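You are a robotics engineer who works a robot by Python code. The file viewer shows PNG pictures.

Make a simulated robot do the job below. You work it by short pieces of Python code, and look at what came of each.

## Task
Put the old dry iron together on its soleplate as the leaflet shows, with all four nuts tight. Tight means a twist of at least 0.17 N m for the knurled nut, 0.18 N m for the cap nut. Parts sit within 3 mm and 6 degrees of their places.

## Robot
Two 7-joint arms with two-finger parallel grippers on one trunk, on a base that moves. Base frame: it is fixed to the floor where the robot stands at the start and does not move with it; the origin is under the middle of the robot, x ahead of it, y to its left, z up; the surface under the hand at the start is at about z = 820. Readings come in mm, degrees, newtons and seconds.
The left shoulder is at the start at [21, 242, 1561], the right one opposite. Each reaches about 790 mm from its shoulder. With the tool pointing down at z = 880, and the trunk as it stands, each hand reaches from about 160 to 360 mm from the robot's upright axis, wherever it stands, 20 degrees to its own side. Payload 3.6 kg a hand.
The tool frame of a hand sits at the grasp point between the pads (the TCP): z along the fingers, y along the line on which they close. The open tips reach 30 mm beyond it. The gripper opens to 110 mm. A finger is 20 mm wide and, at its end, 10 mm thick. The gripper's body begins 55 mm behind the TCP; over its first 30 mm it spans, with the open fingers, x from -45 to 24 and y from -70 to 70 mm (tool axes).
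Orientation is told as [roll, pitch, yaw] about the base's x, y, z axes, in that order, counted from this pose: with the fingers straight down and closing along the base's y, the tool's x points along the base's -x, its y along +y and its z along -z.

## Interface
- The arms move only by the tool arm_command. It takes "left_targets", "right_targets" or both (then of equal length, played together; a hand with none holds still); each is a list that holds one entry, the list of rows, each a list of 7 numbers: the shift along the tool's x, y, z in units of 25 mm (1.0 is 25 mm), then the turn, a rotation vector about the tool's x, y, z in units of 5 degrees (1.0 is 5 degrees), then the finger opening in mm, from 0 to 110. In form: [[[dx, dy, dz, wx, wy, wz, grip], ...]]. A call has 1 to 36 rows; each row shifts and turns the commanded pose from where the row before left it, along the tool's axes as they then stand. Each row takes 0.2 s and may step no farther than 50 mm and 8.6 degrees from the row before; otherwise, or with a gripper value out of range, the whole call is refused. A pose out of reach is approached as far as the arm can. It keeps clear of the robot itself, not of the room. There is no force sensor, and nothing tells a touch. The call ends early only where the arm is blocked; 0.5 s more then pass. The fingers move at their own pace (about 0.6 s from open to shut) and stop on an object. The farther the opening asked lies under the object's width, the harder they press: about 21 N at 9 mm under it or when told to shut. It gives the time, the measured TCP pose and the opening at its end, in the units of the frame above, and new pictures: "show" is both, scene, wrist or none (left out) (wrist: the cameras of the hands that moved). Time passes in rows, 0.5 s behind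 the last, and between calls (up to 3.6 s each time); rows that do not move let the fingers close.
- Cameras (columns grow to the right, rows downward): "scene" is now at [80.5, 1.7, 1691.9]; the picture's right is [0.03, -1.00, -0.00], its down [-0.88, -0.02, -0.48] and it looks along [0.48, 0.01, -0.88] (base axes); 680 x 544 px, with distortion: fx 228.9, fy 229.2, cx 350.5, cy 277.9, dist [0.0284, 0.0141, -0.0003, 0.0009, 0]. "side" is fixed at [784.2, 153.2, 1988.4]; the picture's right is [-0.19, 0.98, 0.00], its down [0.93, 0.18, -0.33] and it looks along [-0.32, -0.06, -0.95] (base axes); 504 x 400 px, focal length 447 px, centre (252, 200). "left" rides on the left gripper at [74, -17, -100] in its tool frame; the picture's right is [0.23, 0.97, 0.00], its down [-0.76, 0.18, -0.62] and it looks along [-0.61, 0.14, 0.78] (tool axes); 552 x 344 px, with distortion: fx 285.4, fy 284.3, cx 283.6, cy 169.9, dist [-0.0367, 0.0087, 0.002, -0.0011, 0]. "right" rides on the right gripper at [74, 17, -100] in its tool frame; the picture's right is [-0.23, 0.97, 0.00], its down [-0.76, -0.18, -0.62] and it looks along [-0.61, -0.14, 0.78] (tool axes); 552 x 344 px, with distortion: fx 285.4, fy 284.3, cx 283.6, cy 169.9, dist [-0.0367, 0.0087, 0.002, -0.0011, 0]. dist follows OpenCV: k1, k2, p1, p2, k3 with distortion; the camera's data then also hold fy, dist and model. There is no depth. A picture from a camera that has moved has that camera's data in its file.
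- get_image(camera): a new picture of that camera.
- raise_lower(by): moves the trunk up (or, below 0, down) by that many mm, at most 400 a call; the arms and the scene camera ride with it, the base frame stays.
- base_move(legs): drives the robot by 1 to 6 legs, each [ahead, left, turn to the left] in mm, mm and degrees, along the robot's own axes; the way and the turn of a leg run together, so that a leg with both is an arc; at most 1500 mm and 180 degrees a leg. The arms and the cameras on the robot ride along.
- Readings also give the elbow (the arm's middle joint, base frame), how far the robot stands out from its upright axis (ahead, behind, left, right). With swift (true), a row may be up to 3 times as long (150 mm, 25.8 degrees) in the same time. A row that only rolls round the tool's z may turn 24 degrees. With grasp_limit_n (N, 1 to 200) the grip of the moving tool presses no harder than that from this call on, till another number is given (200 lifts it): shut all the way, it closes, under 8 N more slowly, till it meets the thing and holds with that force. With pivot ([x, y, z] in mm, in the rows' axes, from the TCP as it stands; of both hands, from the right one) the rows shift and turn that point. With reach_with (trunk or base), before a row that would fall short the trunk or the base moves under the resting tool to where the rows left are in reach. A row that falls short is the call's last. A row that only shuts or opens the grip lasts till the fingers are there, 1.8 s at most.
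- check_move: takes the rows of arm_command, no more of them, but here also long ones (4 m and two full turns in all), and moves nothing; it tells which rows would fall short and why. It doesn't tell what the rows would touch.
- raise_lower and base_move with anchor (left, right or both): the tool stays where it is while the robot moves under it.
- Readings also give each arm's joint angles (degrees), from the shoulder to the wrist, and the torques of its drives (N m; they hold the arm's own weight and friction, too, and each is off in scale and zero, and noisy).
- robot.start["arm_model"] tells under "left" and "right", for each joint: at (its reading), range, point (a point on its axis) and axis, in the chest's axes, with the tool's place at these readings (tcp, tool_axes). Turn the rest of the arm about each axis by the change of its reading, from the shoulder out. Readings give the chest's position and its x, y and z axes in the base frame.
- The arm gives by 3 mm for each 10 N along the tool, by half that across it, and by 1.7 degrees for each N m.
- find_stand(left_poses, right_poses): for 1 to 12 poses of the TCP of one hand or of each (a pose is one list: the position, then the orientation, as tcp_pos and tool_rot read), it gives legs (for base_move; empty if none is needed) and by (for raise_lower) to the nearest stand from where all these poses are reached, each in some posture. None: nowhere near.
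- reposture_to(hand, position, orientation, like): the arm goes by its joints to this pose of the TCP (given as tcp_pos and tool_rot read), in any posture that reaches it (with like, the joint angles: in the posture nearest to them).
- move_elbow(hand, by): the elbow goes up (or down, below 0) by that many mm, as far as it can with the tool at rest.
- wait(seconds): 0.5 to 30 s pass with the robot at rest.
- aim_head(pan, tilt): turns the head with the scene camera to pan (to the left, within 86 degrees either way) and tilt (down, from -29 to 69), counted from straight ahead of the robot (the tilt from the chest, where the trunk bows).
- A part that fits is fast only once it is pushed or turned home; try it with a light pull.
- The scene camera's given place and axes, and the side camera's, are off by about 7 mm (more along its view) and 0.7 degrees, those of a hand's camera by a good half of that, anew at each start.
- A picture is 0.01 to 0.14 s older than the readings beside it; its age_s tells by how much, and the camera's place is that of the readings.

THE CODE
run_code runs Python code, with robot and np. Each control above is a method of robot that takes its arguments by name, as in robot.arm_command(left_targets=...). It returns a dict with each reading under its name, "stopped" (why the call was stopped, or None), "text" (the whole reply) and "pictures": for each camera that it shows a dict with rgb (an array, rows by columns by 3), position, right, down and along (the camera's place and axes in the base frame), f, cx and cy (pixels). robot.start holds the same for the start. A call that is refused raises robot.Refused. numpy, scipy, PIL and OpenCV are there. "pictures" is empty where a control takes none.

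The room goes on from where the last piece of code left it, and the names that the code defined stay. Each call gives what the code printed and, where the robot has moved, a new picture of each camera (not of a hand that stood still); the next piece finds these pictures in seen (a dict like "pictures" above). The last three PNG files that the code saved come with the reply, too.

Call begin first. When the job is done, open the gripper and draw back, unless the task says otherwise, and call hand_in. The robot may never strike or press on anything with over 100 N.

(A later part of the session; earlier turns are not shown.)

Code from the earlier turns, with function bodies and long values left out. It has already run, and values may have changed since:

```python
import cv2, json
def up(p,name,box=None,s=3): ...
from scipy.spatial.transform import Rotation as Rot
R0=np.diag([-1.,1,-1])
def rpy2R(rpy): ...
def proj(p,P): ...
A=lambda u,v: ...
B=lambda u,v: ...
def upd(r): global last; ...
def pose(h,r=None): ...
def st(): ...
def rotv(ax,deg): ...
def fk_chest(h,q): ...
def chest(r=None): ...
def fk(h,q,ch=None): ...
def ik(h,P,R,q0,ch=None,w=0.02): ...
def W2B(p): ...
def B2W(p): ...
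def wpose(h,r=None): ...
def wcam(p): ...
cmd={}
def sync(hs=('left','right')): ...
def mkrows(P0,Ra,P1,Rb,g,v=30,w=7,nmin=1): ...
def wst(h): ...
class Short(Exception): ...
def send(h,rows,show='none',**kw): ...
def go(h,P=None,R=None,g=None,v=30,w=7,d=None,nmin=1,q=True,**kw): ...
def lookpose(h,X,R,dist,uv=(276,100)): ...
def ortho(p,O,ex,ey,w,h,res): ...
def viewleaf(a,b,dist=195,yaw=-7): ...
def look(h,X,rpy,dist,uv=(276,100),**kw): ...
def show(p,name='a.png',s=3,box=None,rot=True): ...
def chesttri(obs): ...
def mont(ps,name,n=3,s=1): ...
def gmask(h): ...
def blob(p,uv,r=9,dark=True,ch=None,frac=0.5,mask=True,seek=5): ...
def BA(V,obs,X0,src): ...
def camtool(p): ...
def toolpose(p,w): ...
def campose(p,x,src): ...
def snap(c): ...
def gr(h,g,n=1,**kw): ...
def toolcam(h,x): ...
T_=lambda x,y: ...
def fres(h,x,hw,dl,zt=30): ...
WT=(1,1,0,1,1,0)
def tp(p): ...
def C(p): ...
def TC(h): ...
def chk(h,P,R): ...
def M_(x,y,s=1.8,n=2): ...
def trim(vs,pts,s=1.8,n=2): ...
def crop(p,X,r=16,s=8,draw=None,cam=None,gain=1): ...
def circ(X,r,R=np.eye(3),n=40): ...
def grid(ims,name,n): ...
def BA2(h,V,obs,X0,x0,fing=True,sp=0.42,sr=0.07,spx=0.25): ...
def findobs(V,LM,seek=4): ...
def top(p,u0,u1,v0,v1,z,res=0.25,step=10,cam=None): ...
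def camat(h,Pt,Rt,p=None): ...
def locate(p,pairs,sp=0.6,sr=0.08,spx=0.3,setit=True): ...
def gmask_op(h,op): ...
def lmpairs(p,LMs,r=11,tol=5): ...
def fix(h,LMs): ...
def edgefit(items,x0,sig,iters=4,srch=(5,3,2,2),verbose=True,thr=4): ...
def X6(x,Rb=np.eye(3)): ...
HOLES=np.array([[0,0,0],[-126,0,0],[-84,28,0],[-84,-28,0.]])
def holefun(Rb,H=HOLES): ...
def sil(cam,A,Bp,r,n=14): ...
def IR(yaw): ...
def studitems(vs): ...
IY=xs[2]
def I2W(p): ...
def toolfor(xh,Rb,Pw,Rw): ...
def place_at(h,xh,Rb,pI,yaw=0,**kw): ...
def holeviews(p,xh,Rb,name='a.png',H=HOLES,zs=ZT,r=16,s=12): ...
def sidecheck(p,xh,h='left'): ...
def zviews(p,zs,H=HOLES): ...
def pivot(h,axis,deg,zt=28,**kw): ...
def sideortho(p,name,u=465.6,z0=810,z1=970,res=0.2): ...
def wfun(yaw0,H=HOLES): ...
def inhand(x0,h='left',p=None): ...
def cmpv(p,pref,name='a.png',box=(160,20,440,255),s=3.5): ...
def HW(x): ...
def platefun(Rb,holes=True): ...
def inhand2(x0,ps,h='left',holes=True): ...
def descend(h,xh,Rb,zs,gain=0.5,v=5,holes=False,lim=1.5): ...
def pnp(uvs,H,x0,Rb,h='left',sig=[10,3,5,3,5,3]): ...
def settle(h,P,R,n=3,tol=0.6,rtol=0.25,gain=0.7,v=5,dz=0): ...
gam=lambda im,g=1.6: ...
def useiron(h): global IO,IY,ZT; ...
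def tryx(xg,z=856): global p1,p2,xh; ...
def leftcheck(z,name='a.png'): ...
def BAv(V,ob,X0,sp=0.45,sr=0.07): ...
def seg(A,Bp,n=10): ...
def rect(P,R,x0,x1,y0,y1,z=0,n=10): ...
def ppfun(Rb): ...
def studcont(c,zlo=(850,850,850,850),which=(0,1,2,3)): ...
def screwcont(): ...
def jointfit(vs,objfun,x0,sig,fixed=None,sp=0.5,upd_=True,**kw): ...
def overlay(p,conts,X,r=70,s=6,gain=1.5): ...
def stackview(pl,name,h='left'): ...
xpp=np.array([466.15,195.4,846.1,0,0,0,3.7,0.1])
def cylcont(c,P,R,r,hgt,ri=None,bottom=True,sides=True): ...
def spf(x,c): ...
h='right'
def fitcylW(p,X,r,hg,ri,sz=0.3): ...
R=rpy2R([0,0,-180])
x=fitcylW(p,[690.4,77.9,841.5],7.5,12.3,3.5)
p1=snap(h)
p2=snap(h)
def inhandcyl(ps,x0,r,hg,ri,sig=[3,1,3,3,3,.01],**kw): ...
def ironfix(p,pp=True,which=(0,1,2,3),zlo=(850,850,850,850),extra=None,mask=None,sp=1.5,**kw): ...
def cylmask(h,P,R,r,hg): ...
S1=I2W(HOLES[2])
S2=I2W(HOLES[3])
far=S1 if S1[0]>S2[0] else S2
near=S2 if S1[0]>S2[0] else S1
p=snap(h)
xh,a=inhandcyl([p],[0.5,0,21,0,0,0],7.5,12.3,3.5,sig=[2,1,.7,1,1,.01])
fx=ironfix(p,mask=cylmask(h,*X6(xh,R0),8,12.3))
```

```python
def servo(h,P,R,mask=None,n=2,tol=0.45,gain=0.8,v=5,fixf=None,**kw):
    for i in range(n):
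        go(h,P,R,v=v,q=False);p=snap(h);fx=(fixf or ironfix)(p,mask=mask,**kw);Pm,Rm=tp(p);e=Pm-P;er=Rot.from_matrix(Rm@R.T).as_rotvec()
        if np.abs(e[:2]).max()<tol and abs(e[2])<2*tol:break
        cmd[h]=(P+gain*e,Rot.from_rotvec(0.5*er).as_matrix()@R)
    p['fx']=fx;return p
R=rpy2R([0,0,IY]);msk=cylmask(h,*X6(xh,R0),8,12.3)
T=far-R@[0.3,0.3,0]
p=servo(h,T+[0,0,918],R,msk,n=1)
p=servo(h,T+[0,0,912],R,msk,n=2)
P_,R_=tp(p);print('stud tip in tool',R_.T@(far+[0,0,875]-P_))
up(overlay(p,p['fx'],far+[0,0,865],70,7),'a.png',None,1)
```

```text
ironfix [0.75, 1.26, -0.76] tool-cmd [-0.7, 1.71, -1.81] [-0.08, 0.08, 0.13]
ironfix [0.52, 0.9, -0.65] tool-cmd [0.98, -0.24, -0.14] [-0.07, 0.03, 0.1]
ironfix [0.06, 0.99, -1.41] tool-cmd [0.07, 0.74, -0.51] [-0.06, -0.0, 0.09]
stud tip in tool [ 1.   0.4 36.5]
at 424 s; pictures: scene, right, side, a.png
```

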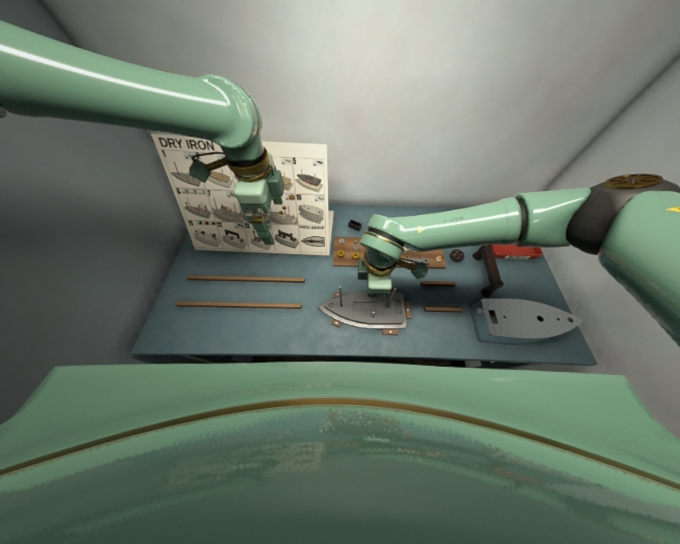

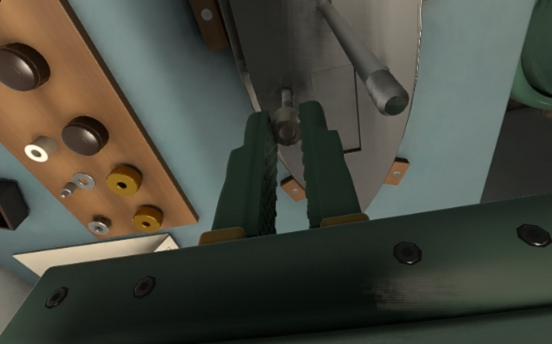

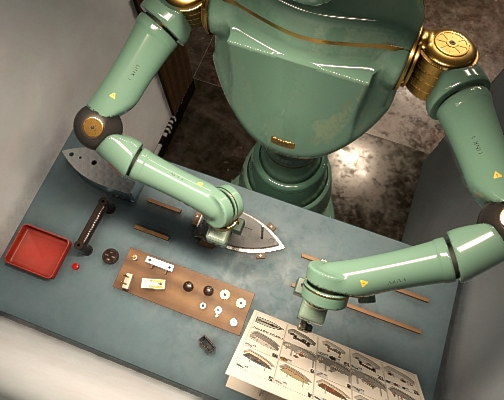

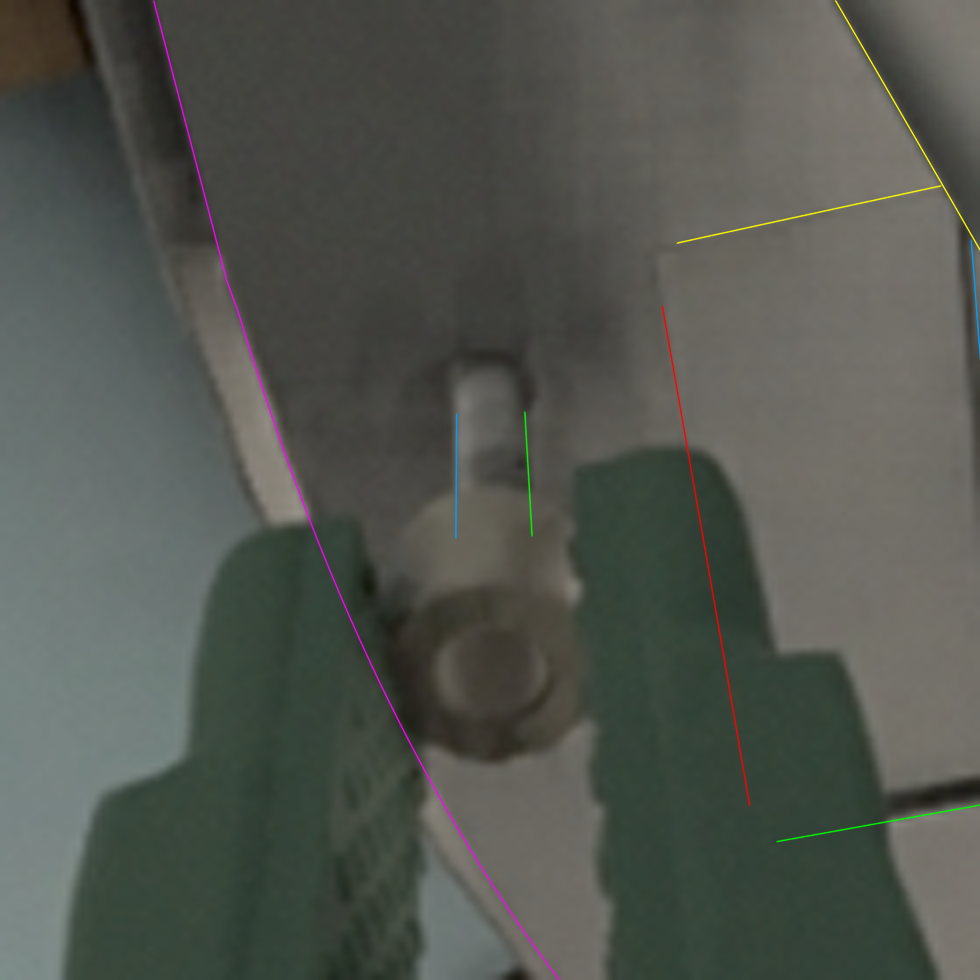

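```python
go(h,T+[0,0,904],R,v=3);p=snap(h);x2,a=inhandcyl([p],xh,7.5,12.3,3.5,sig=[2,1,2,1,1,.01]);ironfix(p,mask=msk)
ims=[a]
if abs(x2[2]-xh[2])<2:
    go(h,T+[0,0,893],R,v=4);p=snap(h);x2,a=inhandcyl([p],xh,7.5,12.3,3.5,sig=[2,1,2,1,1,.01]);ironfix(p,mask=msk);ims.append(a)
grid(ims,'a.png',len(ims))
```

```text
right [492.5 111.6 906.1] [-0.1 -0.2 89.1] op 13.5 err [-1.4 -0.2  2.1] [ 0.2 -0.1 -0.5] elb [ 448.5 -157.6 1195.6] q [  73   22 -106  103 -139   85  153]
edgefit [-0.13, -0.32, 21.77, -1.09, 3.77, 0.0] n 40 med 0.31 sd [0.48, 0.18, 0.83, 1.45, 0.8, 0.01]
ironfix [0.59, 0.23, -2.37] tool-cmd [-0.75, 0.27, 0.02] [0.26, -0.12, -0.44]
right [493.6 110.6 894.5] [-0.  -0.2 89.3] op 13.5 err [-0.4 -1.2  1.5] [ 0.2 -0.  -0.3] elb [ 447.8 -159.5 1192.6] q [  72   22 -106  101 -140   84  152]
edgefit [-0.42, -0.27, 22.62, -0.01, 3.01, 0.0] n 37 med 0.49 sd [0.59, 0.16, 0.98, 0.91, 0.91, 0.01]
ironfix [0.03, 0.86, -0.01] tool-cmd [-0.51, 0.34, 1.49] [0.27, -0.06, -0.23]
at 426 s; pictures: scene, right, side, a.png
```

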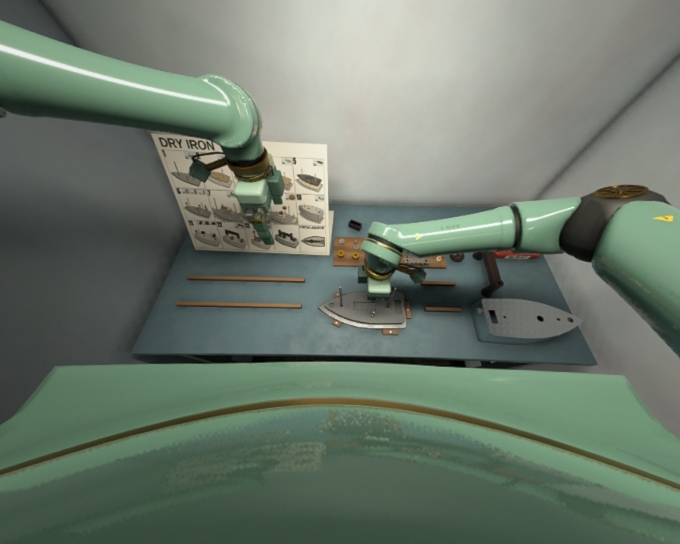

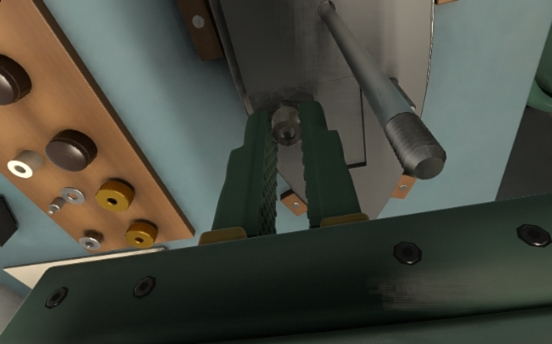

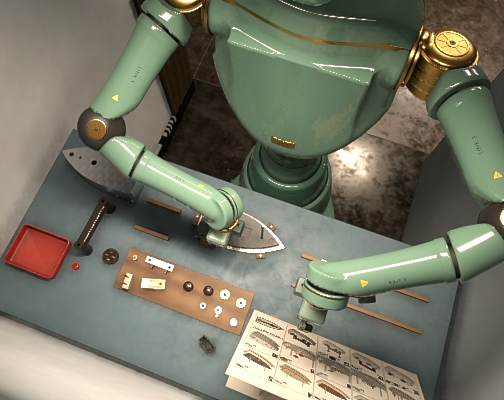

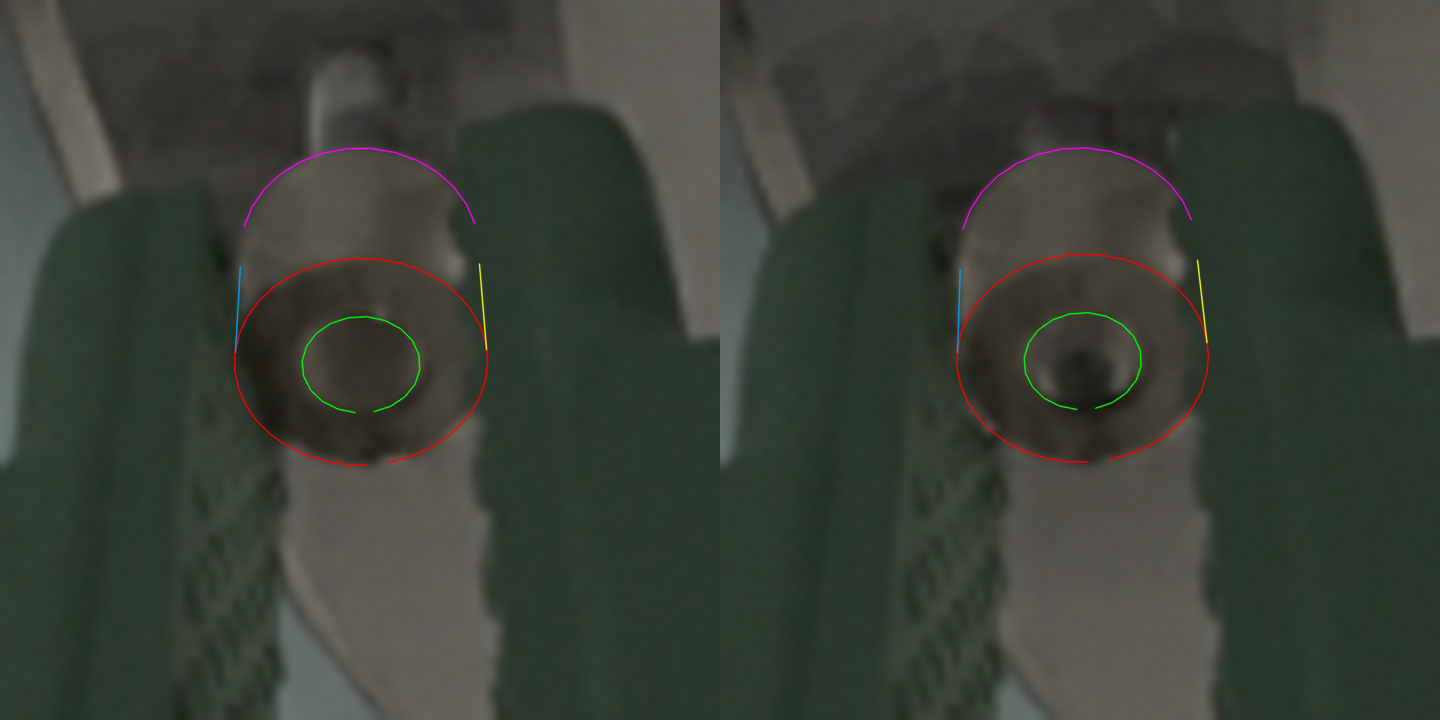

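```python
go(h,T+[0,0,879.5],R,v=4);p=snap(h);ironfix(p,mask=msk)
gr(h,26)
go(h,d=[0,0,45],v=12);p=snap(h);ironfix(p)
x=fitcylW(p,far+[0,0,858.4],7.5,12.3,None,sz=2)
up(overlay(p,cylcont(C(p),x,np.eye(3),7.5,12.3),x,60,7),'a.png',None,1)
```

```text
right [494.1 110.3 880.8] [-0.  -0.2 89.3] op 13.5 err [ 0.1 -1.5  1.3] [ 0.2 -0.  -0.3] elb [ 444.  -153.7 1182.4] q [  70   22 -107   99 -140   83  152]
ironfix [0.47, 1.14, -1.34] tool-cmd [0.17, 0.38, 0.78] [0.28, 0.01, -0.23]
opening 25.8
right [493.1 110.9 925.4] [-0.  -0.2 89.3] op 25.8 err [-0.9 -0.9  0.9] [ 0.2 -0.  -0.3] elb [ 453.1 -160.7 1211.9] q [  76   23 -106  105 -138   86  153]
ironfix [1.24, -0.05, -1.49] tool-cmd [0.22, -1.03, -0.6] [0.24, -0.02, -0.21]
cyl W [494.25, 110.49, 858.36] tool [0.55, -0.02, 65.53]
at 428 s; pictures: scene, right, side, a.png
```

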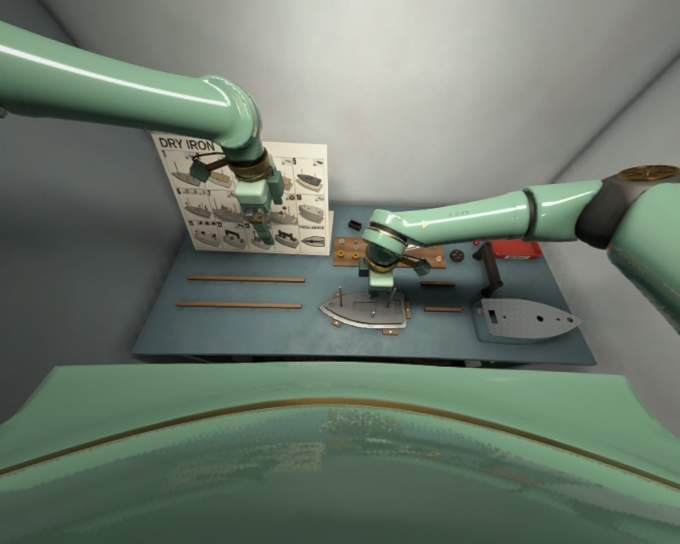

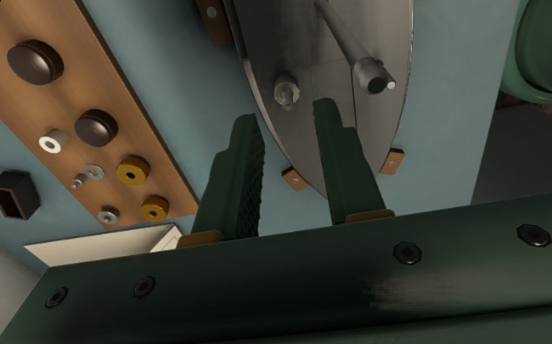

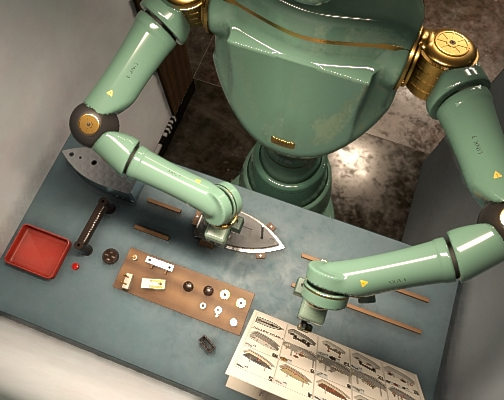

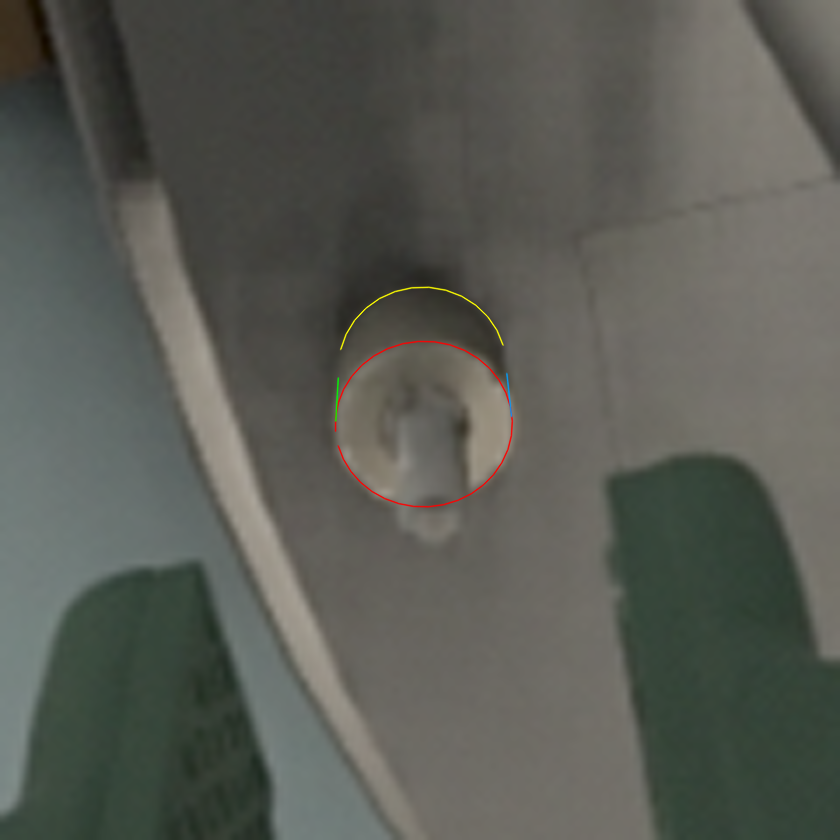

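```python
go(h,far+[0,0,1020],v=25)
go(h,[580,112,1020],[0,0,-225],v=30,w=8,g=28,q=False)
go(h,[679.6,115.8,1000],[0,0,-180],v=30,w=8)
R=rpy2R([0,0,-180])
go(h,[679.6,115.8,900],R,v=20)
p=settle(h,np.array([679.6,115.8,877]),R,n=2,v=8)
x=fitcylW(p,[679.6,115.8,841.2],7.5,12.3,3.5)
a=overlay(p,cylcont(C(p),x,np.eye(3),7.5,12.3,3.5),x,60,6)
up(a,'a.png',None,1);wst(h)
```

```text
right [ 493.1  110.5 1020.1] [-0.  -0.2 89.3] op 25.8 err [-0.6 -1.   0.1] [ 0.2 -0.  -0.3] elb [ 461.8 -175.  1268.7] q [  86   26 -100  114 -131   96  151]
right [ 679.3  113.3 1000.5] [ -0.2  -0.1 179.7] op 28.6 err [-0.3 -2.5  0.5] [ 0.2  0.1 -0.3] elb [ 483.7  -85.4 1279. ] q [  90    8 -109   60 -107   85   27]
right [678.  112.8 900.9] [ -0.2   0.  180. ] op 28.6 err [-1.6 -3.   0.9] [ 0.2  0.  -0. ] elb [ 473.4  -47.5 1213.1] q [  78    2 -110   45 -108   76   23]
 settle [-1.81, -1.88, 2.58] [0.24, 0.01, 0.02]
 settle [0.25, -1.49, -0.05] [0.18, -0.11, 0.02]
cyl W [680.22, 115.24, 841.0] tool [0.3, -0.82, 35.95]
right [680.4 114.9 876.6] [ -0.2   0.1 180. ] op 28.6 err [ 0.8 -0.9 -0.4] [ 0.2 -0.1  0. ] elb [ 461.1  -32.5 1194.9] q [  74   -1 -109   36 -108   74   20]
at 436 s; pictures: scene, right, side, a.png
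```

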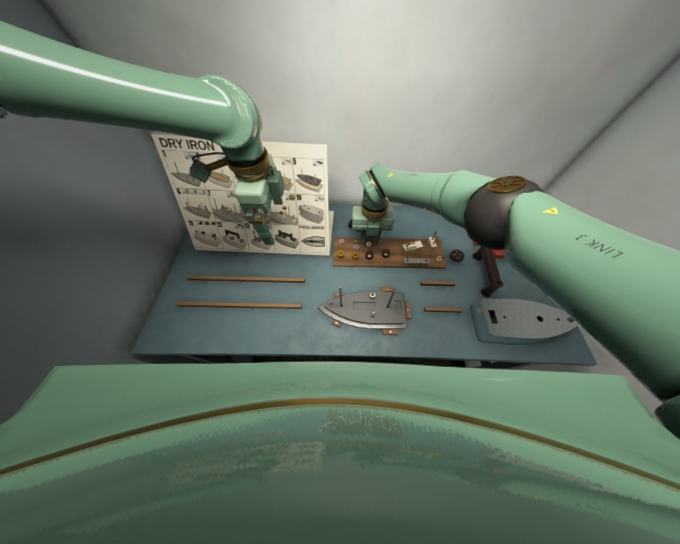

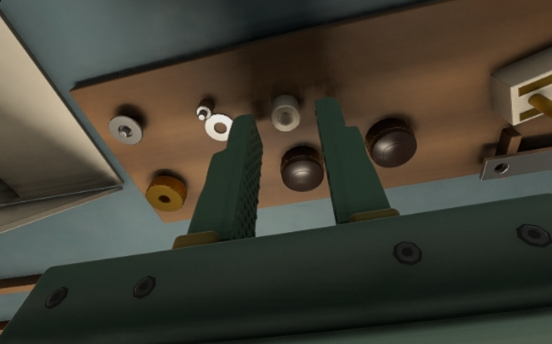

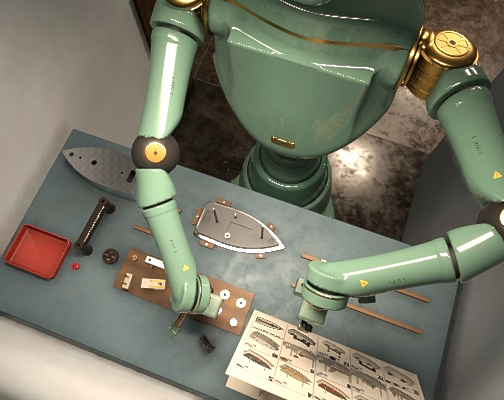

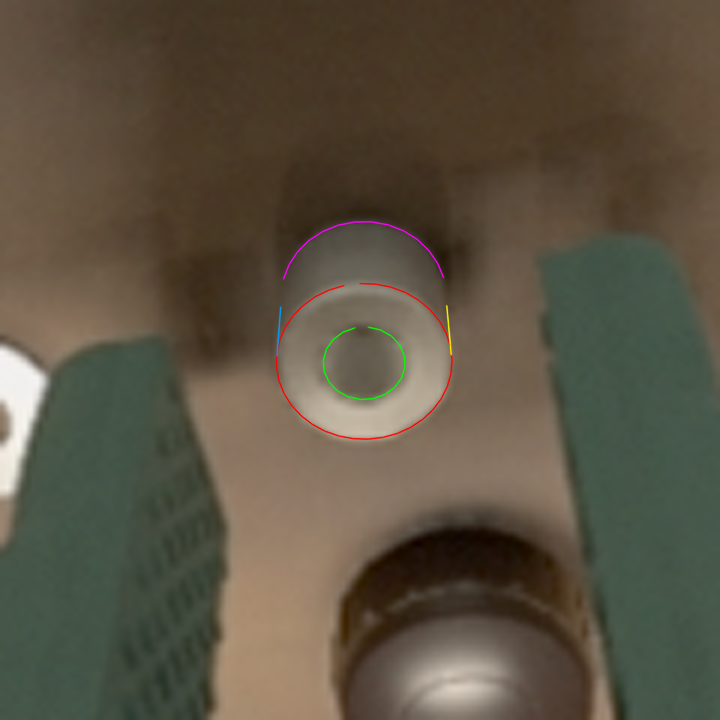

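```python
go(h,d=[0.2,0.6,-14.5],v=6)
gr(h,0,grasp_limit_n=200)
go(h,d=[0,0,20],v=5);go(h,d=[0,0,40],v=20)
p2=snap(h)
xh,a=inhandcyl([p2],[0.3,0,21,0,0,0],7.5,12.3,3.5,sig=[2,1,.7,1,1,.01])
go(h,[679,115,1020],v=25,q=False)
go(h,[560,112,1020],[0,0,-225],v=20,w=6,q=False)
R=rpy2R([0,0,IY])
print(chk(h,near+[0,0,1020],R)['text'][:300])
go(h,near+[0,0,1020],R,v=20,w=6)
go(h,near+[0,0,935],v=15)
p=snap(h)
xh,b=inhandcyl([p2,p],xh,7.5,12.3,3.5,sig=[2,1,.7,1,1,.01]);msk=cylmask(h,*X6(xh,R0),8,12.3)
T=near-R@[xh[0],xh[1],0]
p=servo(h,T+[0,0,918],R,msk,n=1)
p=servo(h,T+[0,0,912],R,msk,n=2)
P_,R_=tp(p);print('stud tip in tool',R_.T@(near+[0,0,875]-P_))
grid([a,b],'b.png',2)
up(overlay(p,p['fx'],near+[0,0,865],70,7),'a.png',None,1)
```

```text
right [680.8 115.5 861.9] [ -0.2   0.1 180. ] op 28.6 err [ 1.  -0.9 -0.6] [ 0.2 -0.1  0. ] elb [ 456.5  -13.8 1184.4] q [  72   -4 -109   29 -107   74   16]
opening 14.1
right [679.6 116.1 882.4] [ -0.2   0.1 180. ] op 14.1 err [-0.2 -0.3 -0.1] [ 0.2 -0.1  0. ] elb [ 464.7  -33.2 1201.9] q [  75   -1 -110   38 -108   75   20]
right [679.4 114.5 921.3] [ -0.2   0.1 180. ] op 14.1 err [-0.4 -1.9 -1.2] [ 0.2 -0.1  0. ] elb [ 474.1  -55.2 1225.7] q [  80    4 -110   48 -108   78   24]
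edgefit [-1.87, 0.11, 21.46, 0.24, 2.28, 0.0] n 43 med 0.22 sd [0.42, 0.14, 0.7, 0.87, 0.79, 0.01]
every row is in reach
right [ 438.   112.7 1017.5] [ 0.1 -0.1 89.4] op 14.1 err [ 0.3  0.8 -2.5] [ 0.1  0.1 -0.2] elb [ 462.5 -170.5 1258.2] q [  85   25 -102  124 -135   98  161]
right [438.7 111.4 932.8] [-0.2 -0.2 89.5] op 14.1 err [ 1.  -0.5 -2.2] [ 0.2 -0.2 -0.1] elb [ 455.3 -164.3 1206.4] q [  76   24 -109  116 -143   90  163]
edgefit [-1.99, 0.12, 21.82, 0.49, 2.76, 0.0] n 76 med 0.32 sd [0.34, 0.13, 0.56, 0.86, 0.57, 0.01]
ironfix [-0.2, 0.64, -0.89] tool-cmd [1.52, 1.13, -1.39] [0.13, -0.24, -0.08]
ironfix [0.52, 0.05, -0.05] tool-cmd [-0.26, -0.18, 0.21] [0.19, -0.14, -0.03]
stud tip in tool [-2.1 -0.  37.2]
at 448 s; pictures: scene, right, side, b.png, a.png
```

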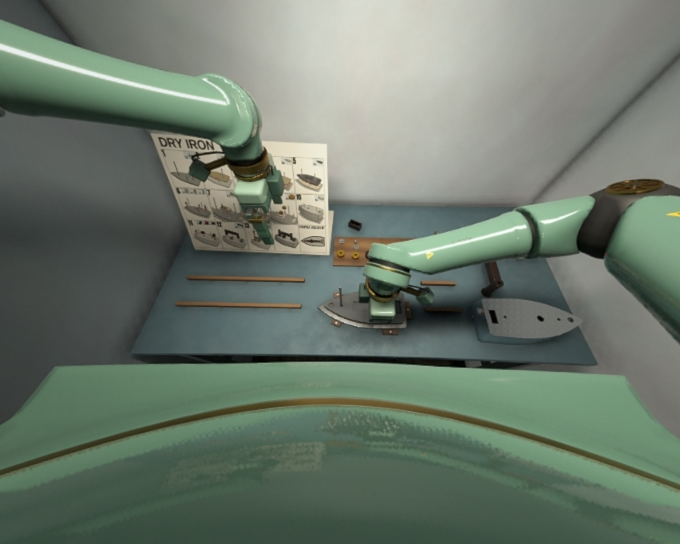

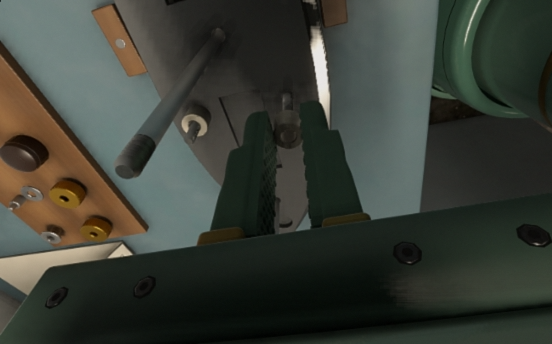

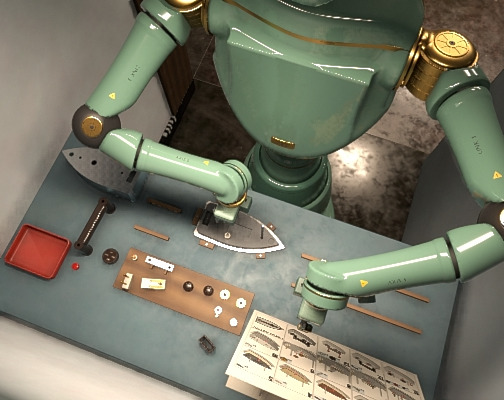

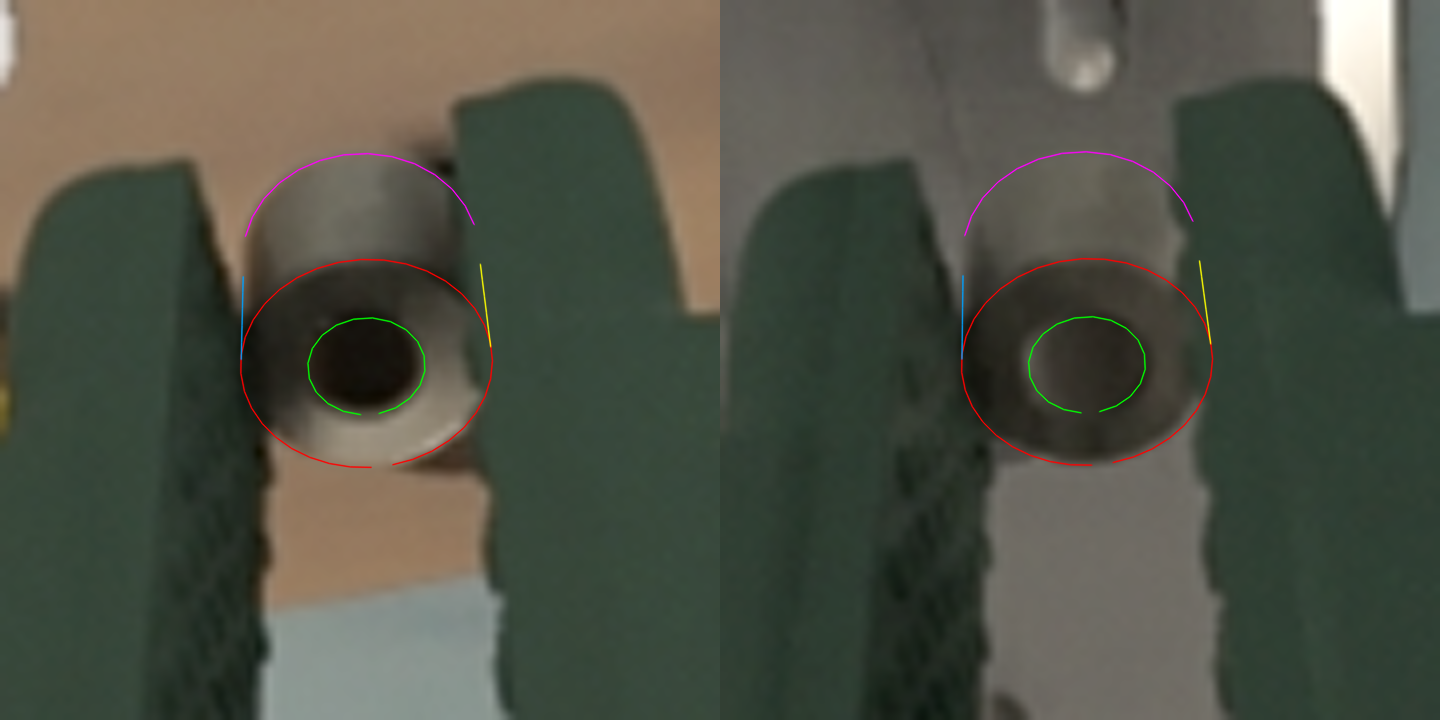

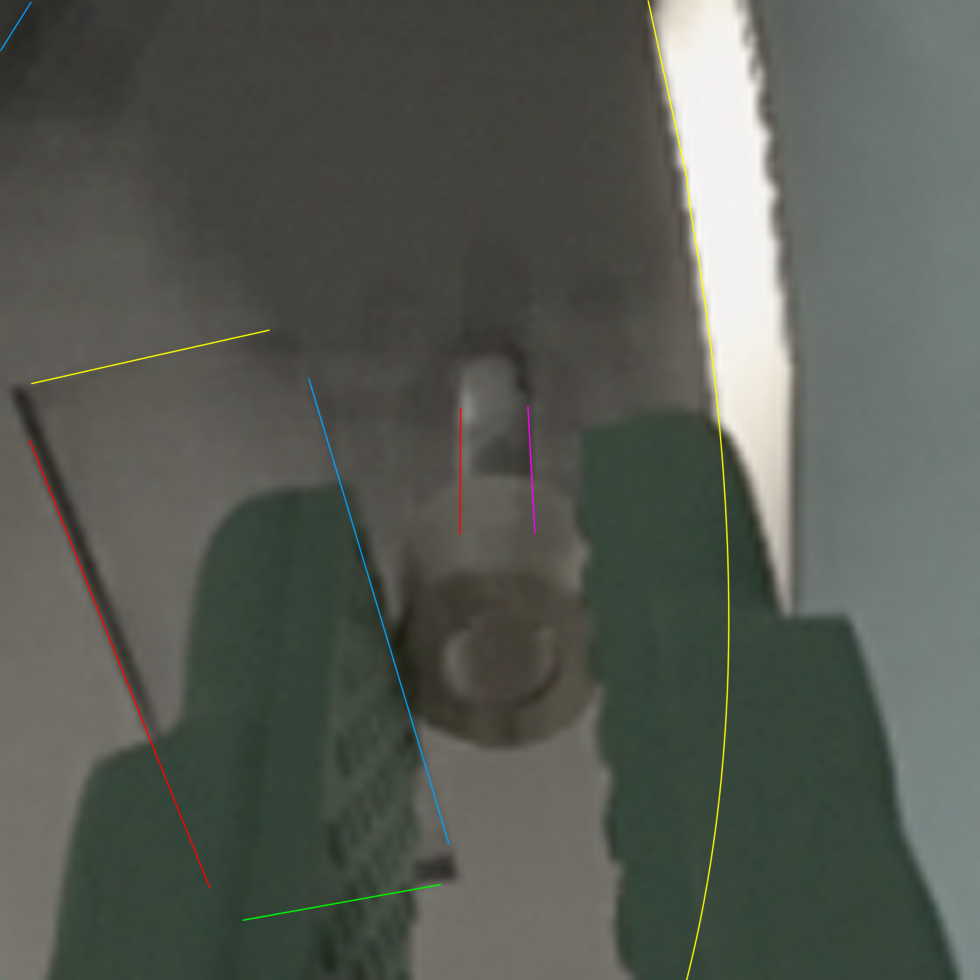

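```python
ims=[];ok=True
for z in (904,893):
    go(h,T+[0,0,z],R,v=3,q=False);p=snap(h);x2,a=inhandcyl([p],xh,7.5,12.3,3.5,sig=[2,1,2,1,1,.01]);ironfix(p,mask=msk);ims.append(a)
    dd=np.linalg.norm(proj(TC(h),x2[:3])-proj(TC(h),xh[:3]));print('px shift',dd)
    if dd>2:ok=False;break
if ok:
    go(h,T+[0,0,879.5],R,v=4);p=snap(h);ironfix(p,mask=msk)
    gr(h,26)
    go(h,d=[0,0,45],v=12);p=snap(h);ironfix(p)
    x=fitcylW(p,near+[0,0,858.4],7.5,12.3,None,sz=2)
    ims.append(overlay(p,cylcont(C(p),x,np.eye(3),7.5,12.3),x,45,8))
mont(ims,'a.png',len(ims),0.7)
```

```text
edgefit [-1.87, -0.43, 21.83, -2.34, 2.58, 0.0] n 40 med 0.2 sd [0.46, 0.14, 0.8, 1.25, 0.58, 0.01]
ironfix [-0.31, 0.27, -1.88] tool-cmd [-0.13, 0.57, 0.32] [0.18, -0.19, -0.06]
px shift 1.1738275638371207
edgefit [-2.62, -0.13, 22.8, 0.14, 4.11, 0.0] n 42 med 0.28 sd [0.5, 0.14, 0.86, 0.9, 0.76, 0.01]
ironfix [0.53, -0.11, -0.17] tool-cmd [0.04, 0.2, 0.4] [0.15, -0.23, -0.08]
px shift 0.2649112865843051
right [436.2 109.1 881.1] [-0.1 -0.1 89.5] op 14.1 err [-1.6 -0.8  1.6] [ 0.1 -0.1 -0.1] elb [ 440.5 -158.4 1176.8] q [  70   23 -111  110 -147   85  162]
ironfix [0.0, 0.53, -0.78] tool-cmd [-0.76, 0.43, 0.72] [0.13, -0.19, -0.04]
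opening 25.8
right [437.1 110.1 925. ] [-0.1 -0.1 89.5] op 25.8 err [-0.7  0.2  0.5] [ 0.1 -0.1 -0.1] elb [ 451.1 -165.9 1202.8] q [  75   24 -109  116 -144   89  163]
ironfix [0.47, -0.45, -0.93] tool-cmd [0.42, 0.1, 0.13] [0.15, -0.15, -0.06]
cyl W [436.96, 111.43, 859.92] tool [-1.26, 1.44, 64.71]
at 454 s; pictures: scene, right, side, a.png
```

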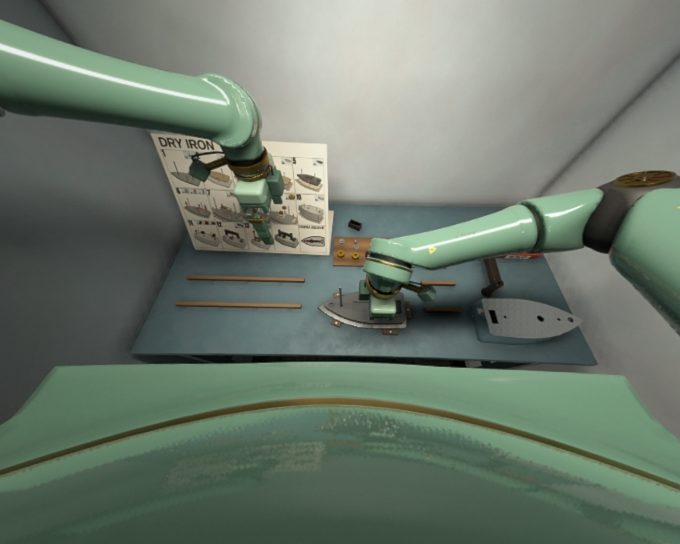

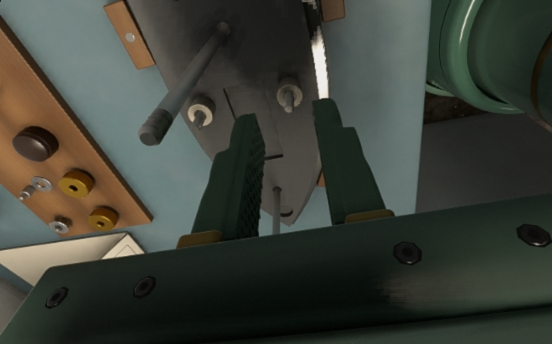

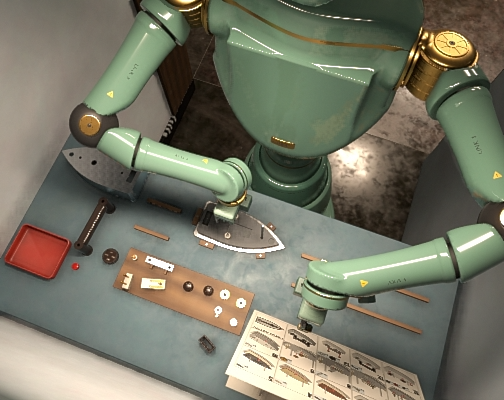

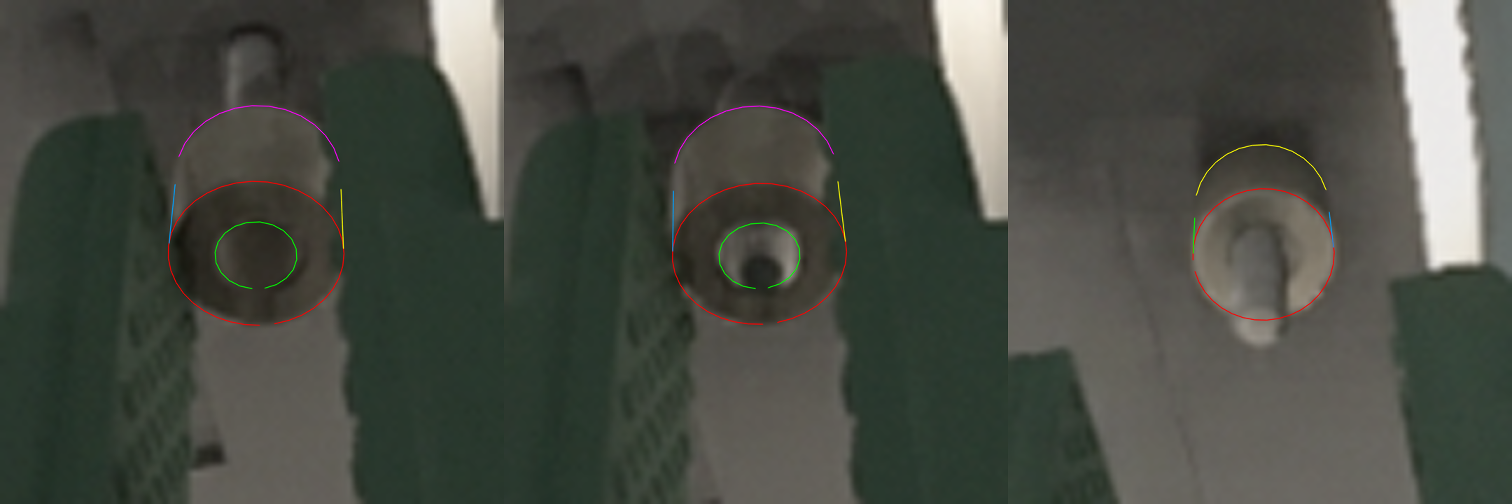

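```python
go(h,near+[0,0,1020],v=25,q=False)
gr(h,70)
lv=[]
go(h,[560,0,1020],[0,0,-250],q=False)
lv.append(look(h,[655,-85,840],[0,0,-255],200,uv=(285,110)))
go(h,d=[0,0,40],q=False)
go(h,[640,-90,980],[0,0,-180],q=False)
lv.append(look(h,[640,-80,840],[0,0,-180],190,uv=(285,110)))
go(h,d=[0,0,40],q=False)
go(h,[640,-90,980],[0,0,-100],q=False)
lv.append(look(h,[655,-75,840],[0,0,-90],190,uv=(285,110)))
go(h,d=[0,0,40],q=False)
go(h,[640,-90,980],[0,0,-10],q=False)
lv.append(look(h,[655,-70,840],[0,0,-10],190,uv=(285,110)))
mont(lv,'a.png',2,1.8)
```

```text
opening 69.9
right [ 655.3 -101.   920. ] [  0.2  -0.2 104.9] op 69.9 err [-0.7 -2.6  1.1] [ 0.1  0.2 -0.1] elb [ 427.1 -231.2 1234.1] q [  80   37 -105   71 -114   76   90]
right [647.3 -83.7 911.1] [  0.2  -0.1 179.8] op 69.9 err [-1.6 -2.2  1.1] [-0.2  0.1 -0.2] elb [ 436.9 -220.9 1247. ] q [  83   35 -112   73 -110   71   21]
right [657.9 -66.5 909.8] [ -0.1  -0.2 -90.2] op 69.9 err [ 1.4 -0.4 -0.2] [-0.2  0.1 -0.2] elb [ 449.1 -198.3 1253.9] q [  85   30 -118   70 -104   68  -69]
right [646.6 -67.2 910.8] [  0.    0.  -10.4] op 69.9 err [ 0.1 -0.2  0.8] [ 0.   0.  -0.4] elb [ 448.3 -208.9 1267.5] q [  89   31 -123   74 -101   64 -145]
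at 473 s; pictures: scene, right, side, a.png
```

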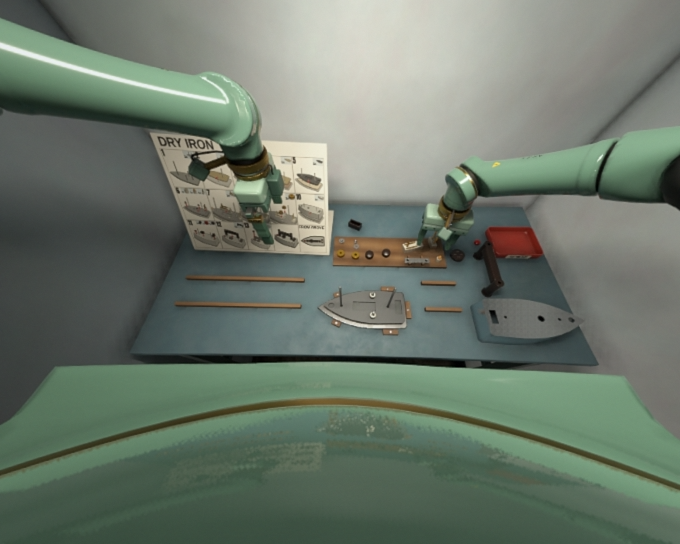

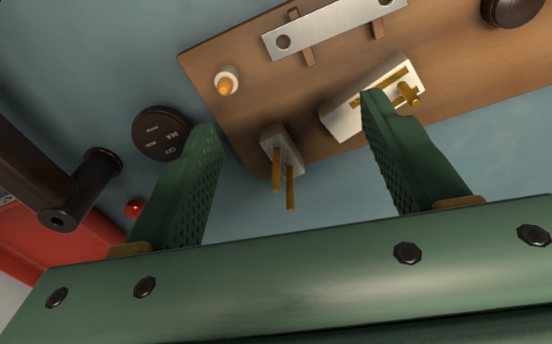

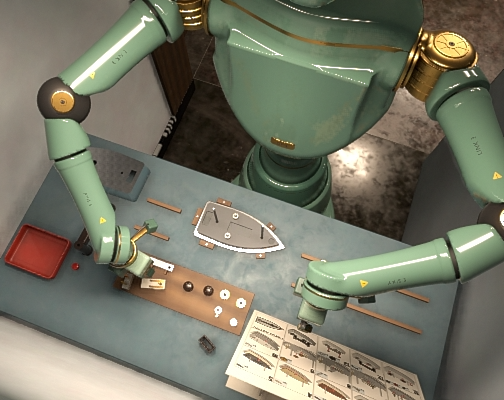

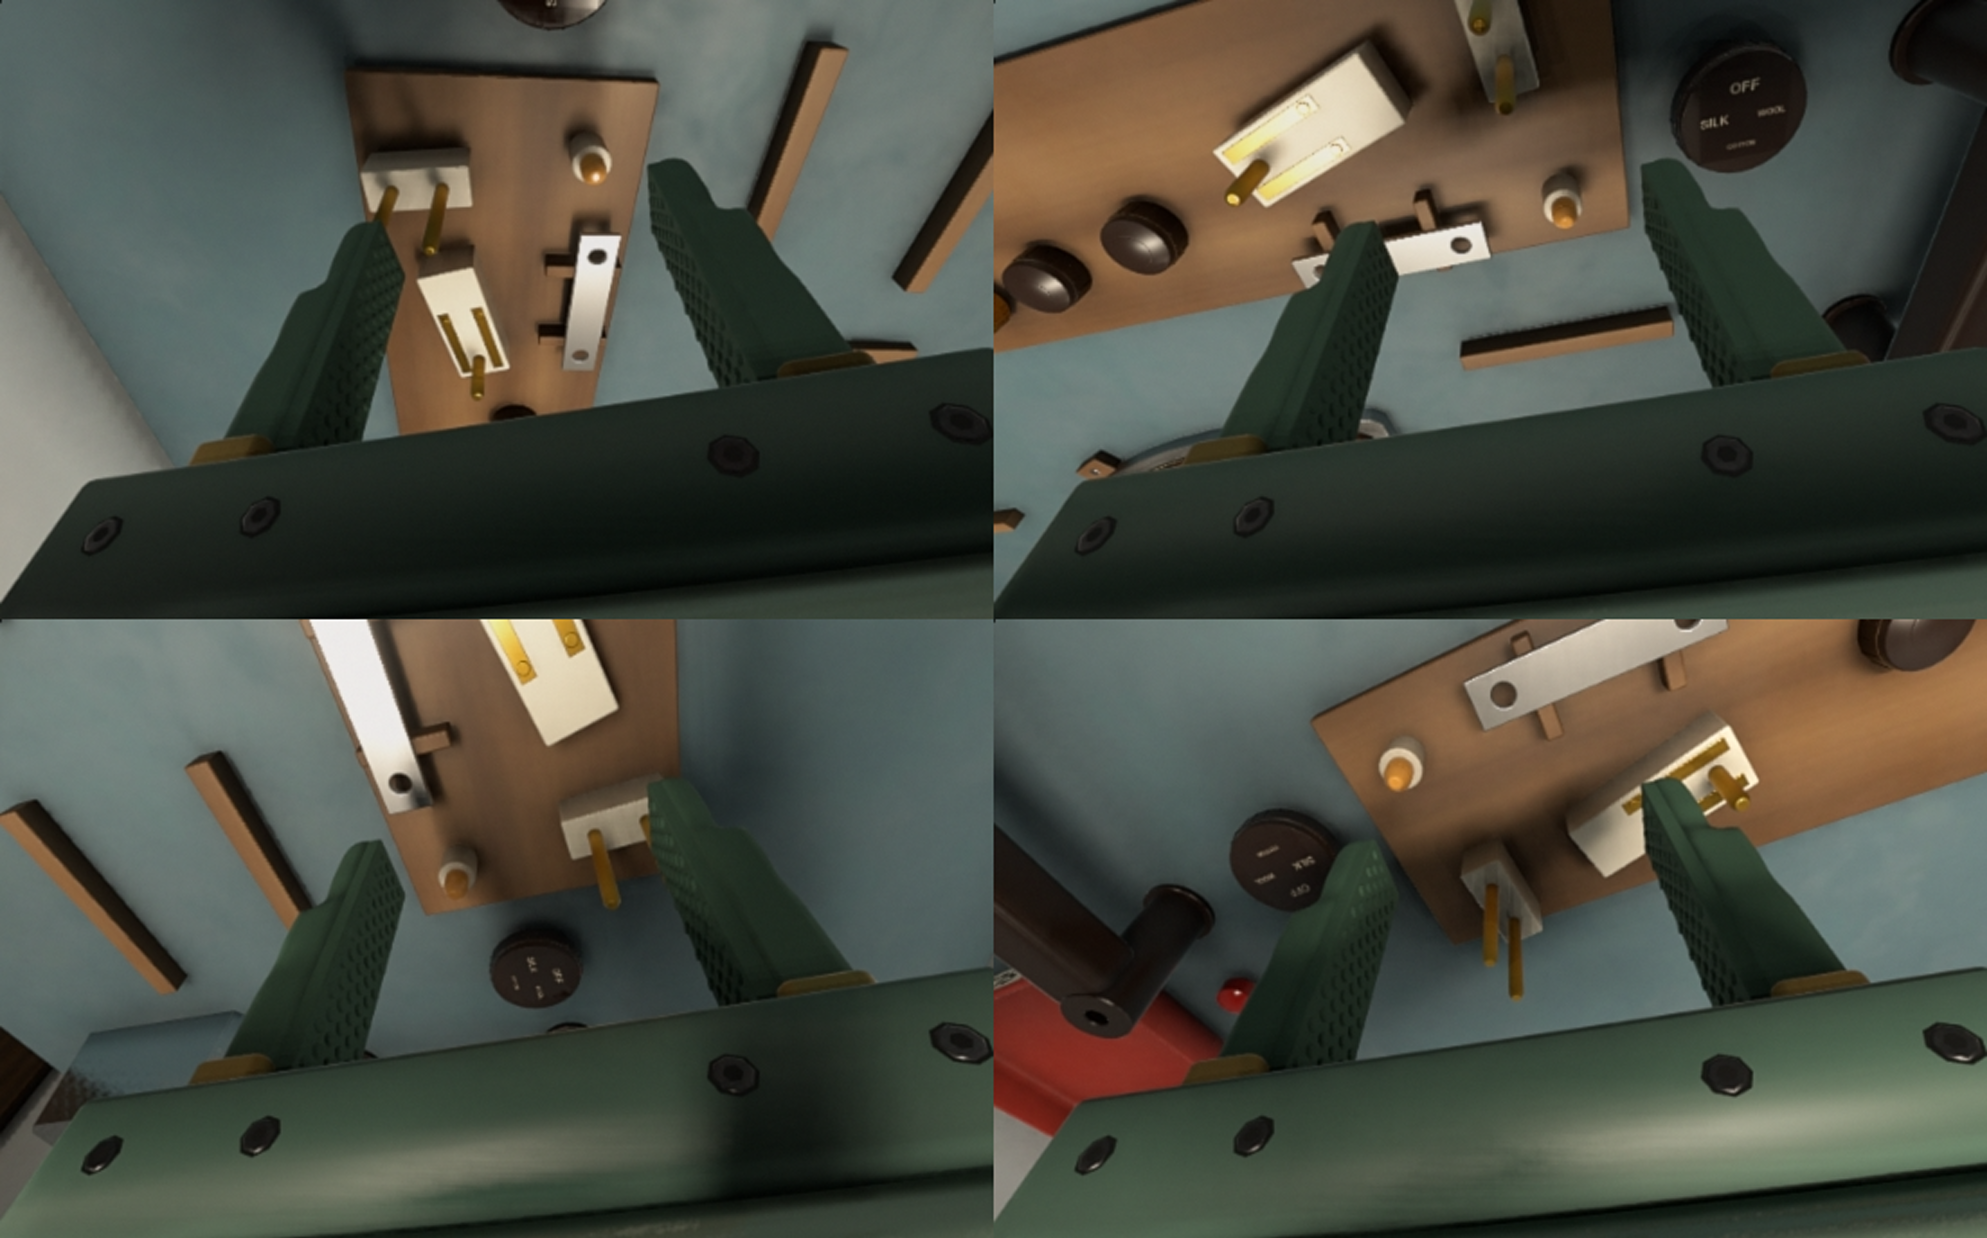

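```python
go(h,d=[0,0,60])
def boxcont(c,P,R,L,Wd,H,n=10,bottom=True):
    """P top centre; x length L, y width Wd; R[:,2] up"""
    o=rect(P,R,-L/2,L/2,-Wd/2,Wd/2,0,n)
    d=R.T@(c['position']-P)
    cs=[(-1,-1),(1,-1),(1,1),(-1,1)]
    vis=[d[1]<-Wd/2-8,d[0]>L/2+8,d[1]>Wd/2+8,d[0]<-L/2-8]
    for i in range(4):
        a=np.array([cs[i][0]*L/2,cs[i][1]*Wd/2,0]);b=np.array([cs[(i+1)%4][0]*L/2,cs[(i+1)%4][1]*Wd/2,0]);dz=np.array([0,0,-H])
        if vis[i] and bottom:o.append((seg(P+R@(a+dz),P+R@(b+dz),n),None))
        if vis[i] or vis[i-1]:o.append((seg(P+R@a,P+R@(a+dz),5),None))
    return o
ZB=829.0
def parts(x,c):
    o=cylcont(c,np.r_[x[0:2],x[2]],np.eye(3),x[3],x[2]-ZB)
    R=IR(x[7]);P=np.r_[x[4:7]];o+=boxcont(c,P,R,x[8],x[9],x[6]-ZB)
    for s in(-1,1):o+=sil(c,P+R@[s*x[10],0,6],P+R@[s*x[10],0,36],x[11],8)
    R=IR(x[15]);P=np.r_[x[12:15]];o+=boxcont(c,P,R,x[16],x[17],x[14]-ZB)
    o+=sil(c,P+R@[x[18],0,4],P+R@[x[18],0,20],x[19],8)
    R=IR(x[23]);P=np.r_[x[20:23]];o+=rect(P,R,-x[24]/2,x[24]/2,-x[25]/2,x[25]/2)
    for s in(-1,1):o.append((circ(P+R@[s*28,0,0],x[26],R,16)[:-1],None))
    return o
x0=np.array([627,-97.5,843,7, 688.8,-87.7,845,4.2,38,16,9,2.3, 672.5,-22.8,846.8,106,60,23.5,20,3, 619.6,-29.6,841,90,72,15,3.7])
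grid([overlay(p,parts(x0,C(p)),[655,-60,840],130,3.5) for p in lv],'a.png',2)
```

```text
right [645.1 -69.6 969.1] [  0.1  -0.2 -10.3] op 69.9 err [-1.4 -2.6 -0.9] [ 0.1 -0.2 -0.3] elb [ 442.9 -220.  1302.3] q [  97   35 -123   82 -101   69 -145]
at 474 s; pictures: scene, right, side, a.png
```

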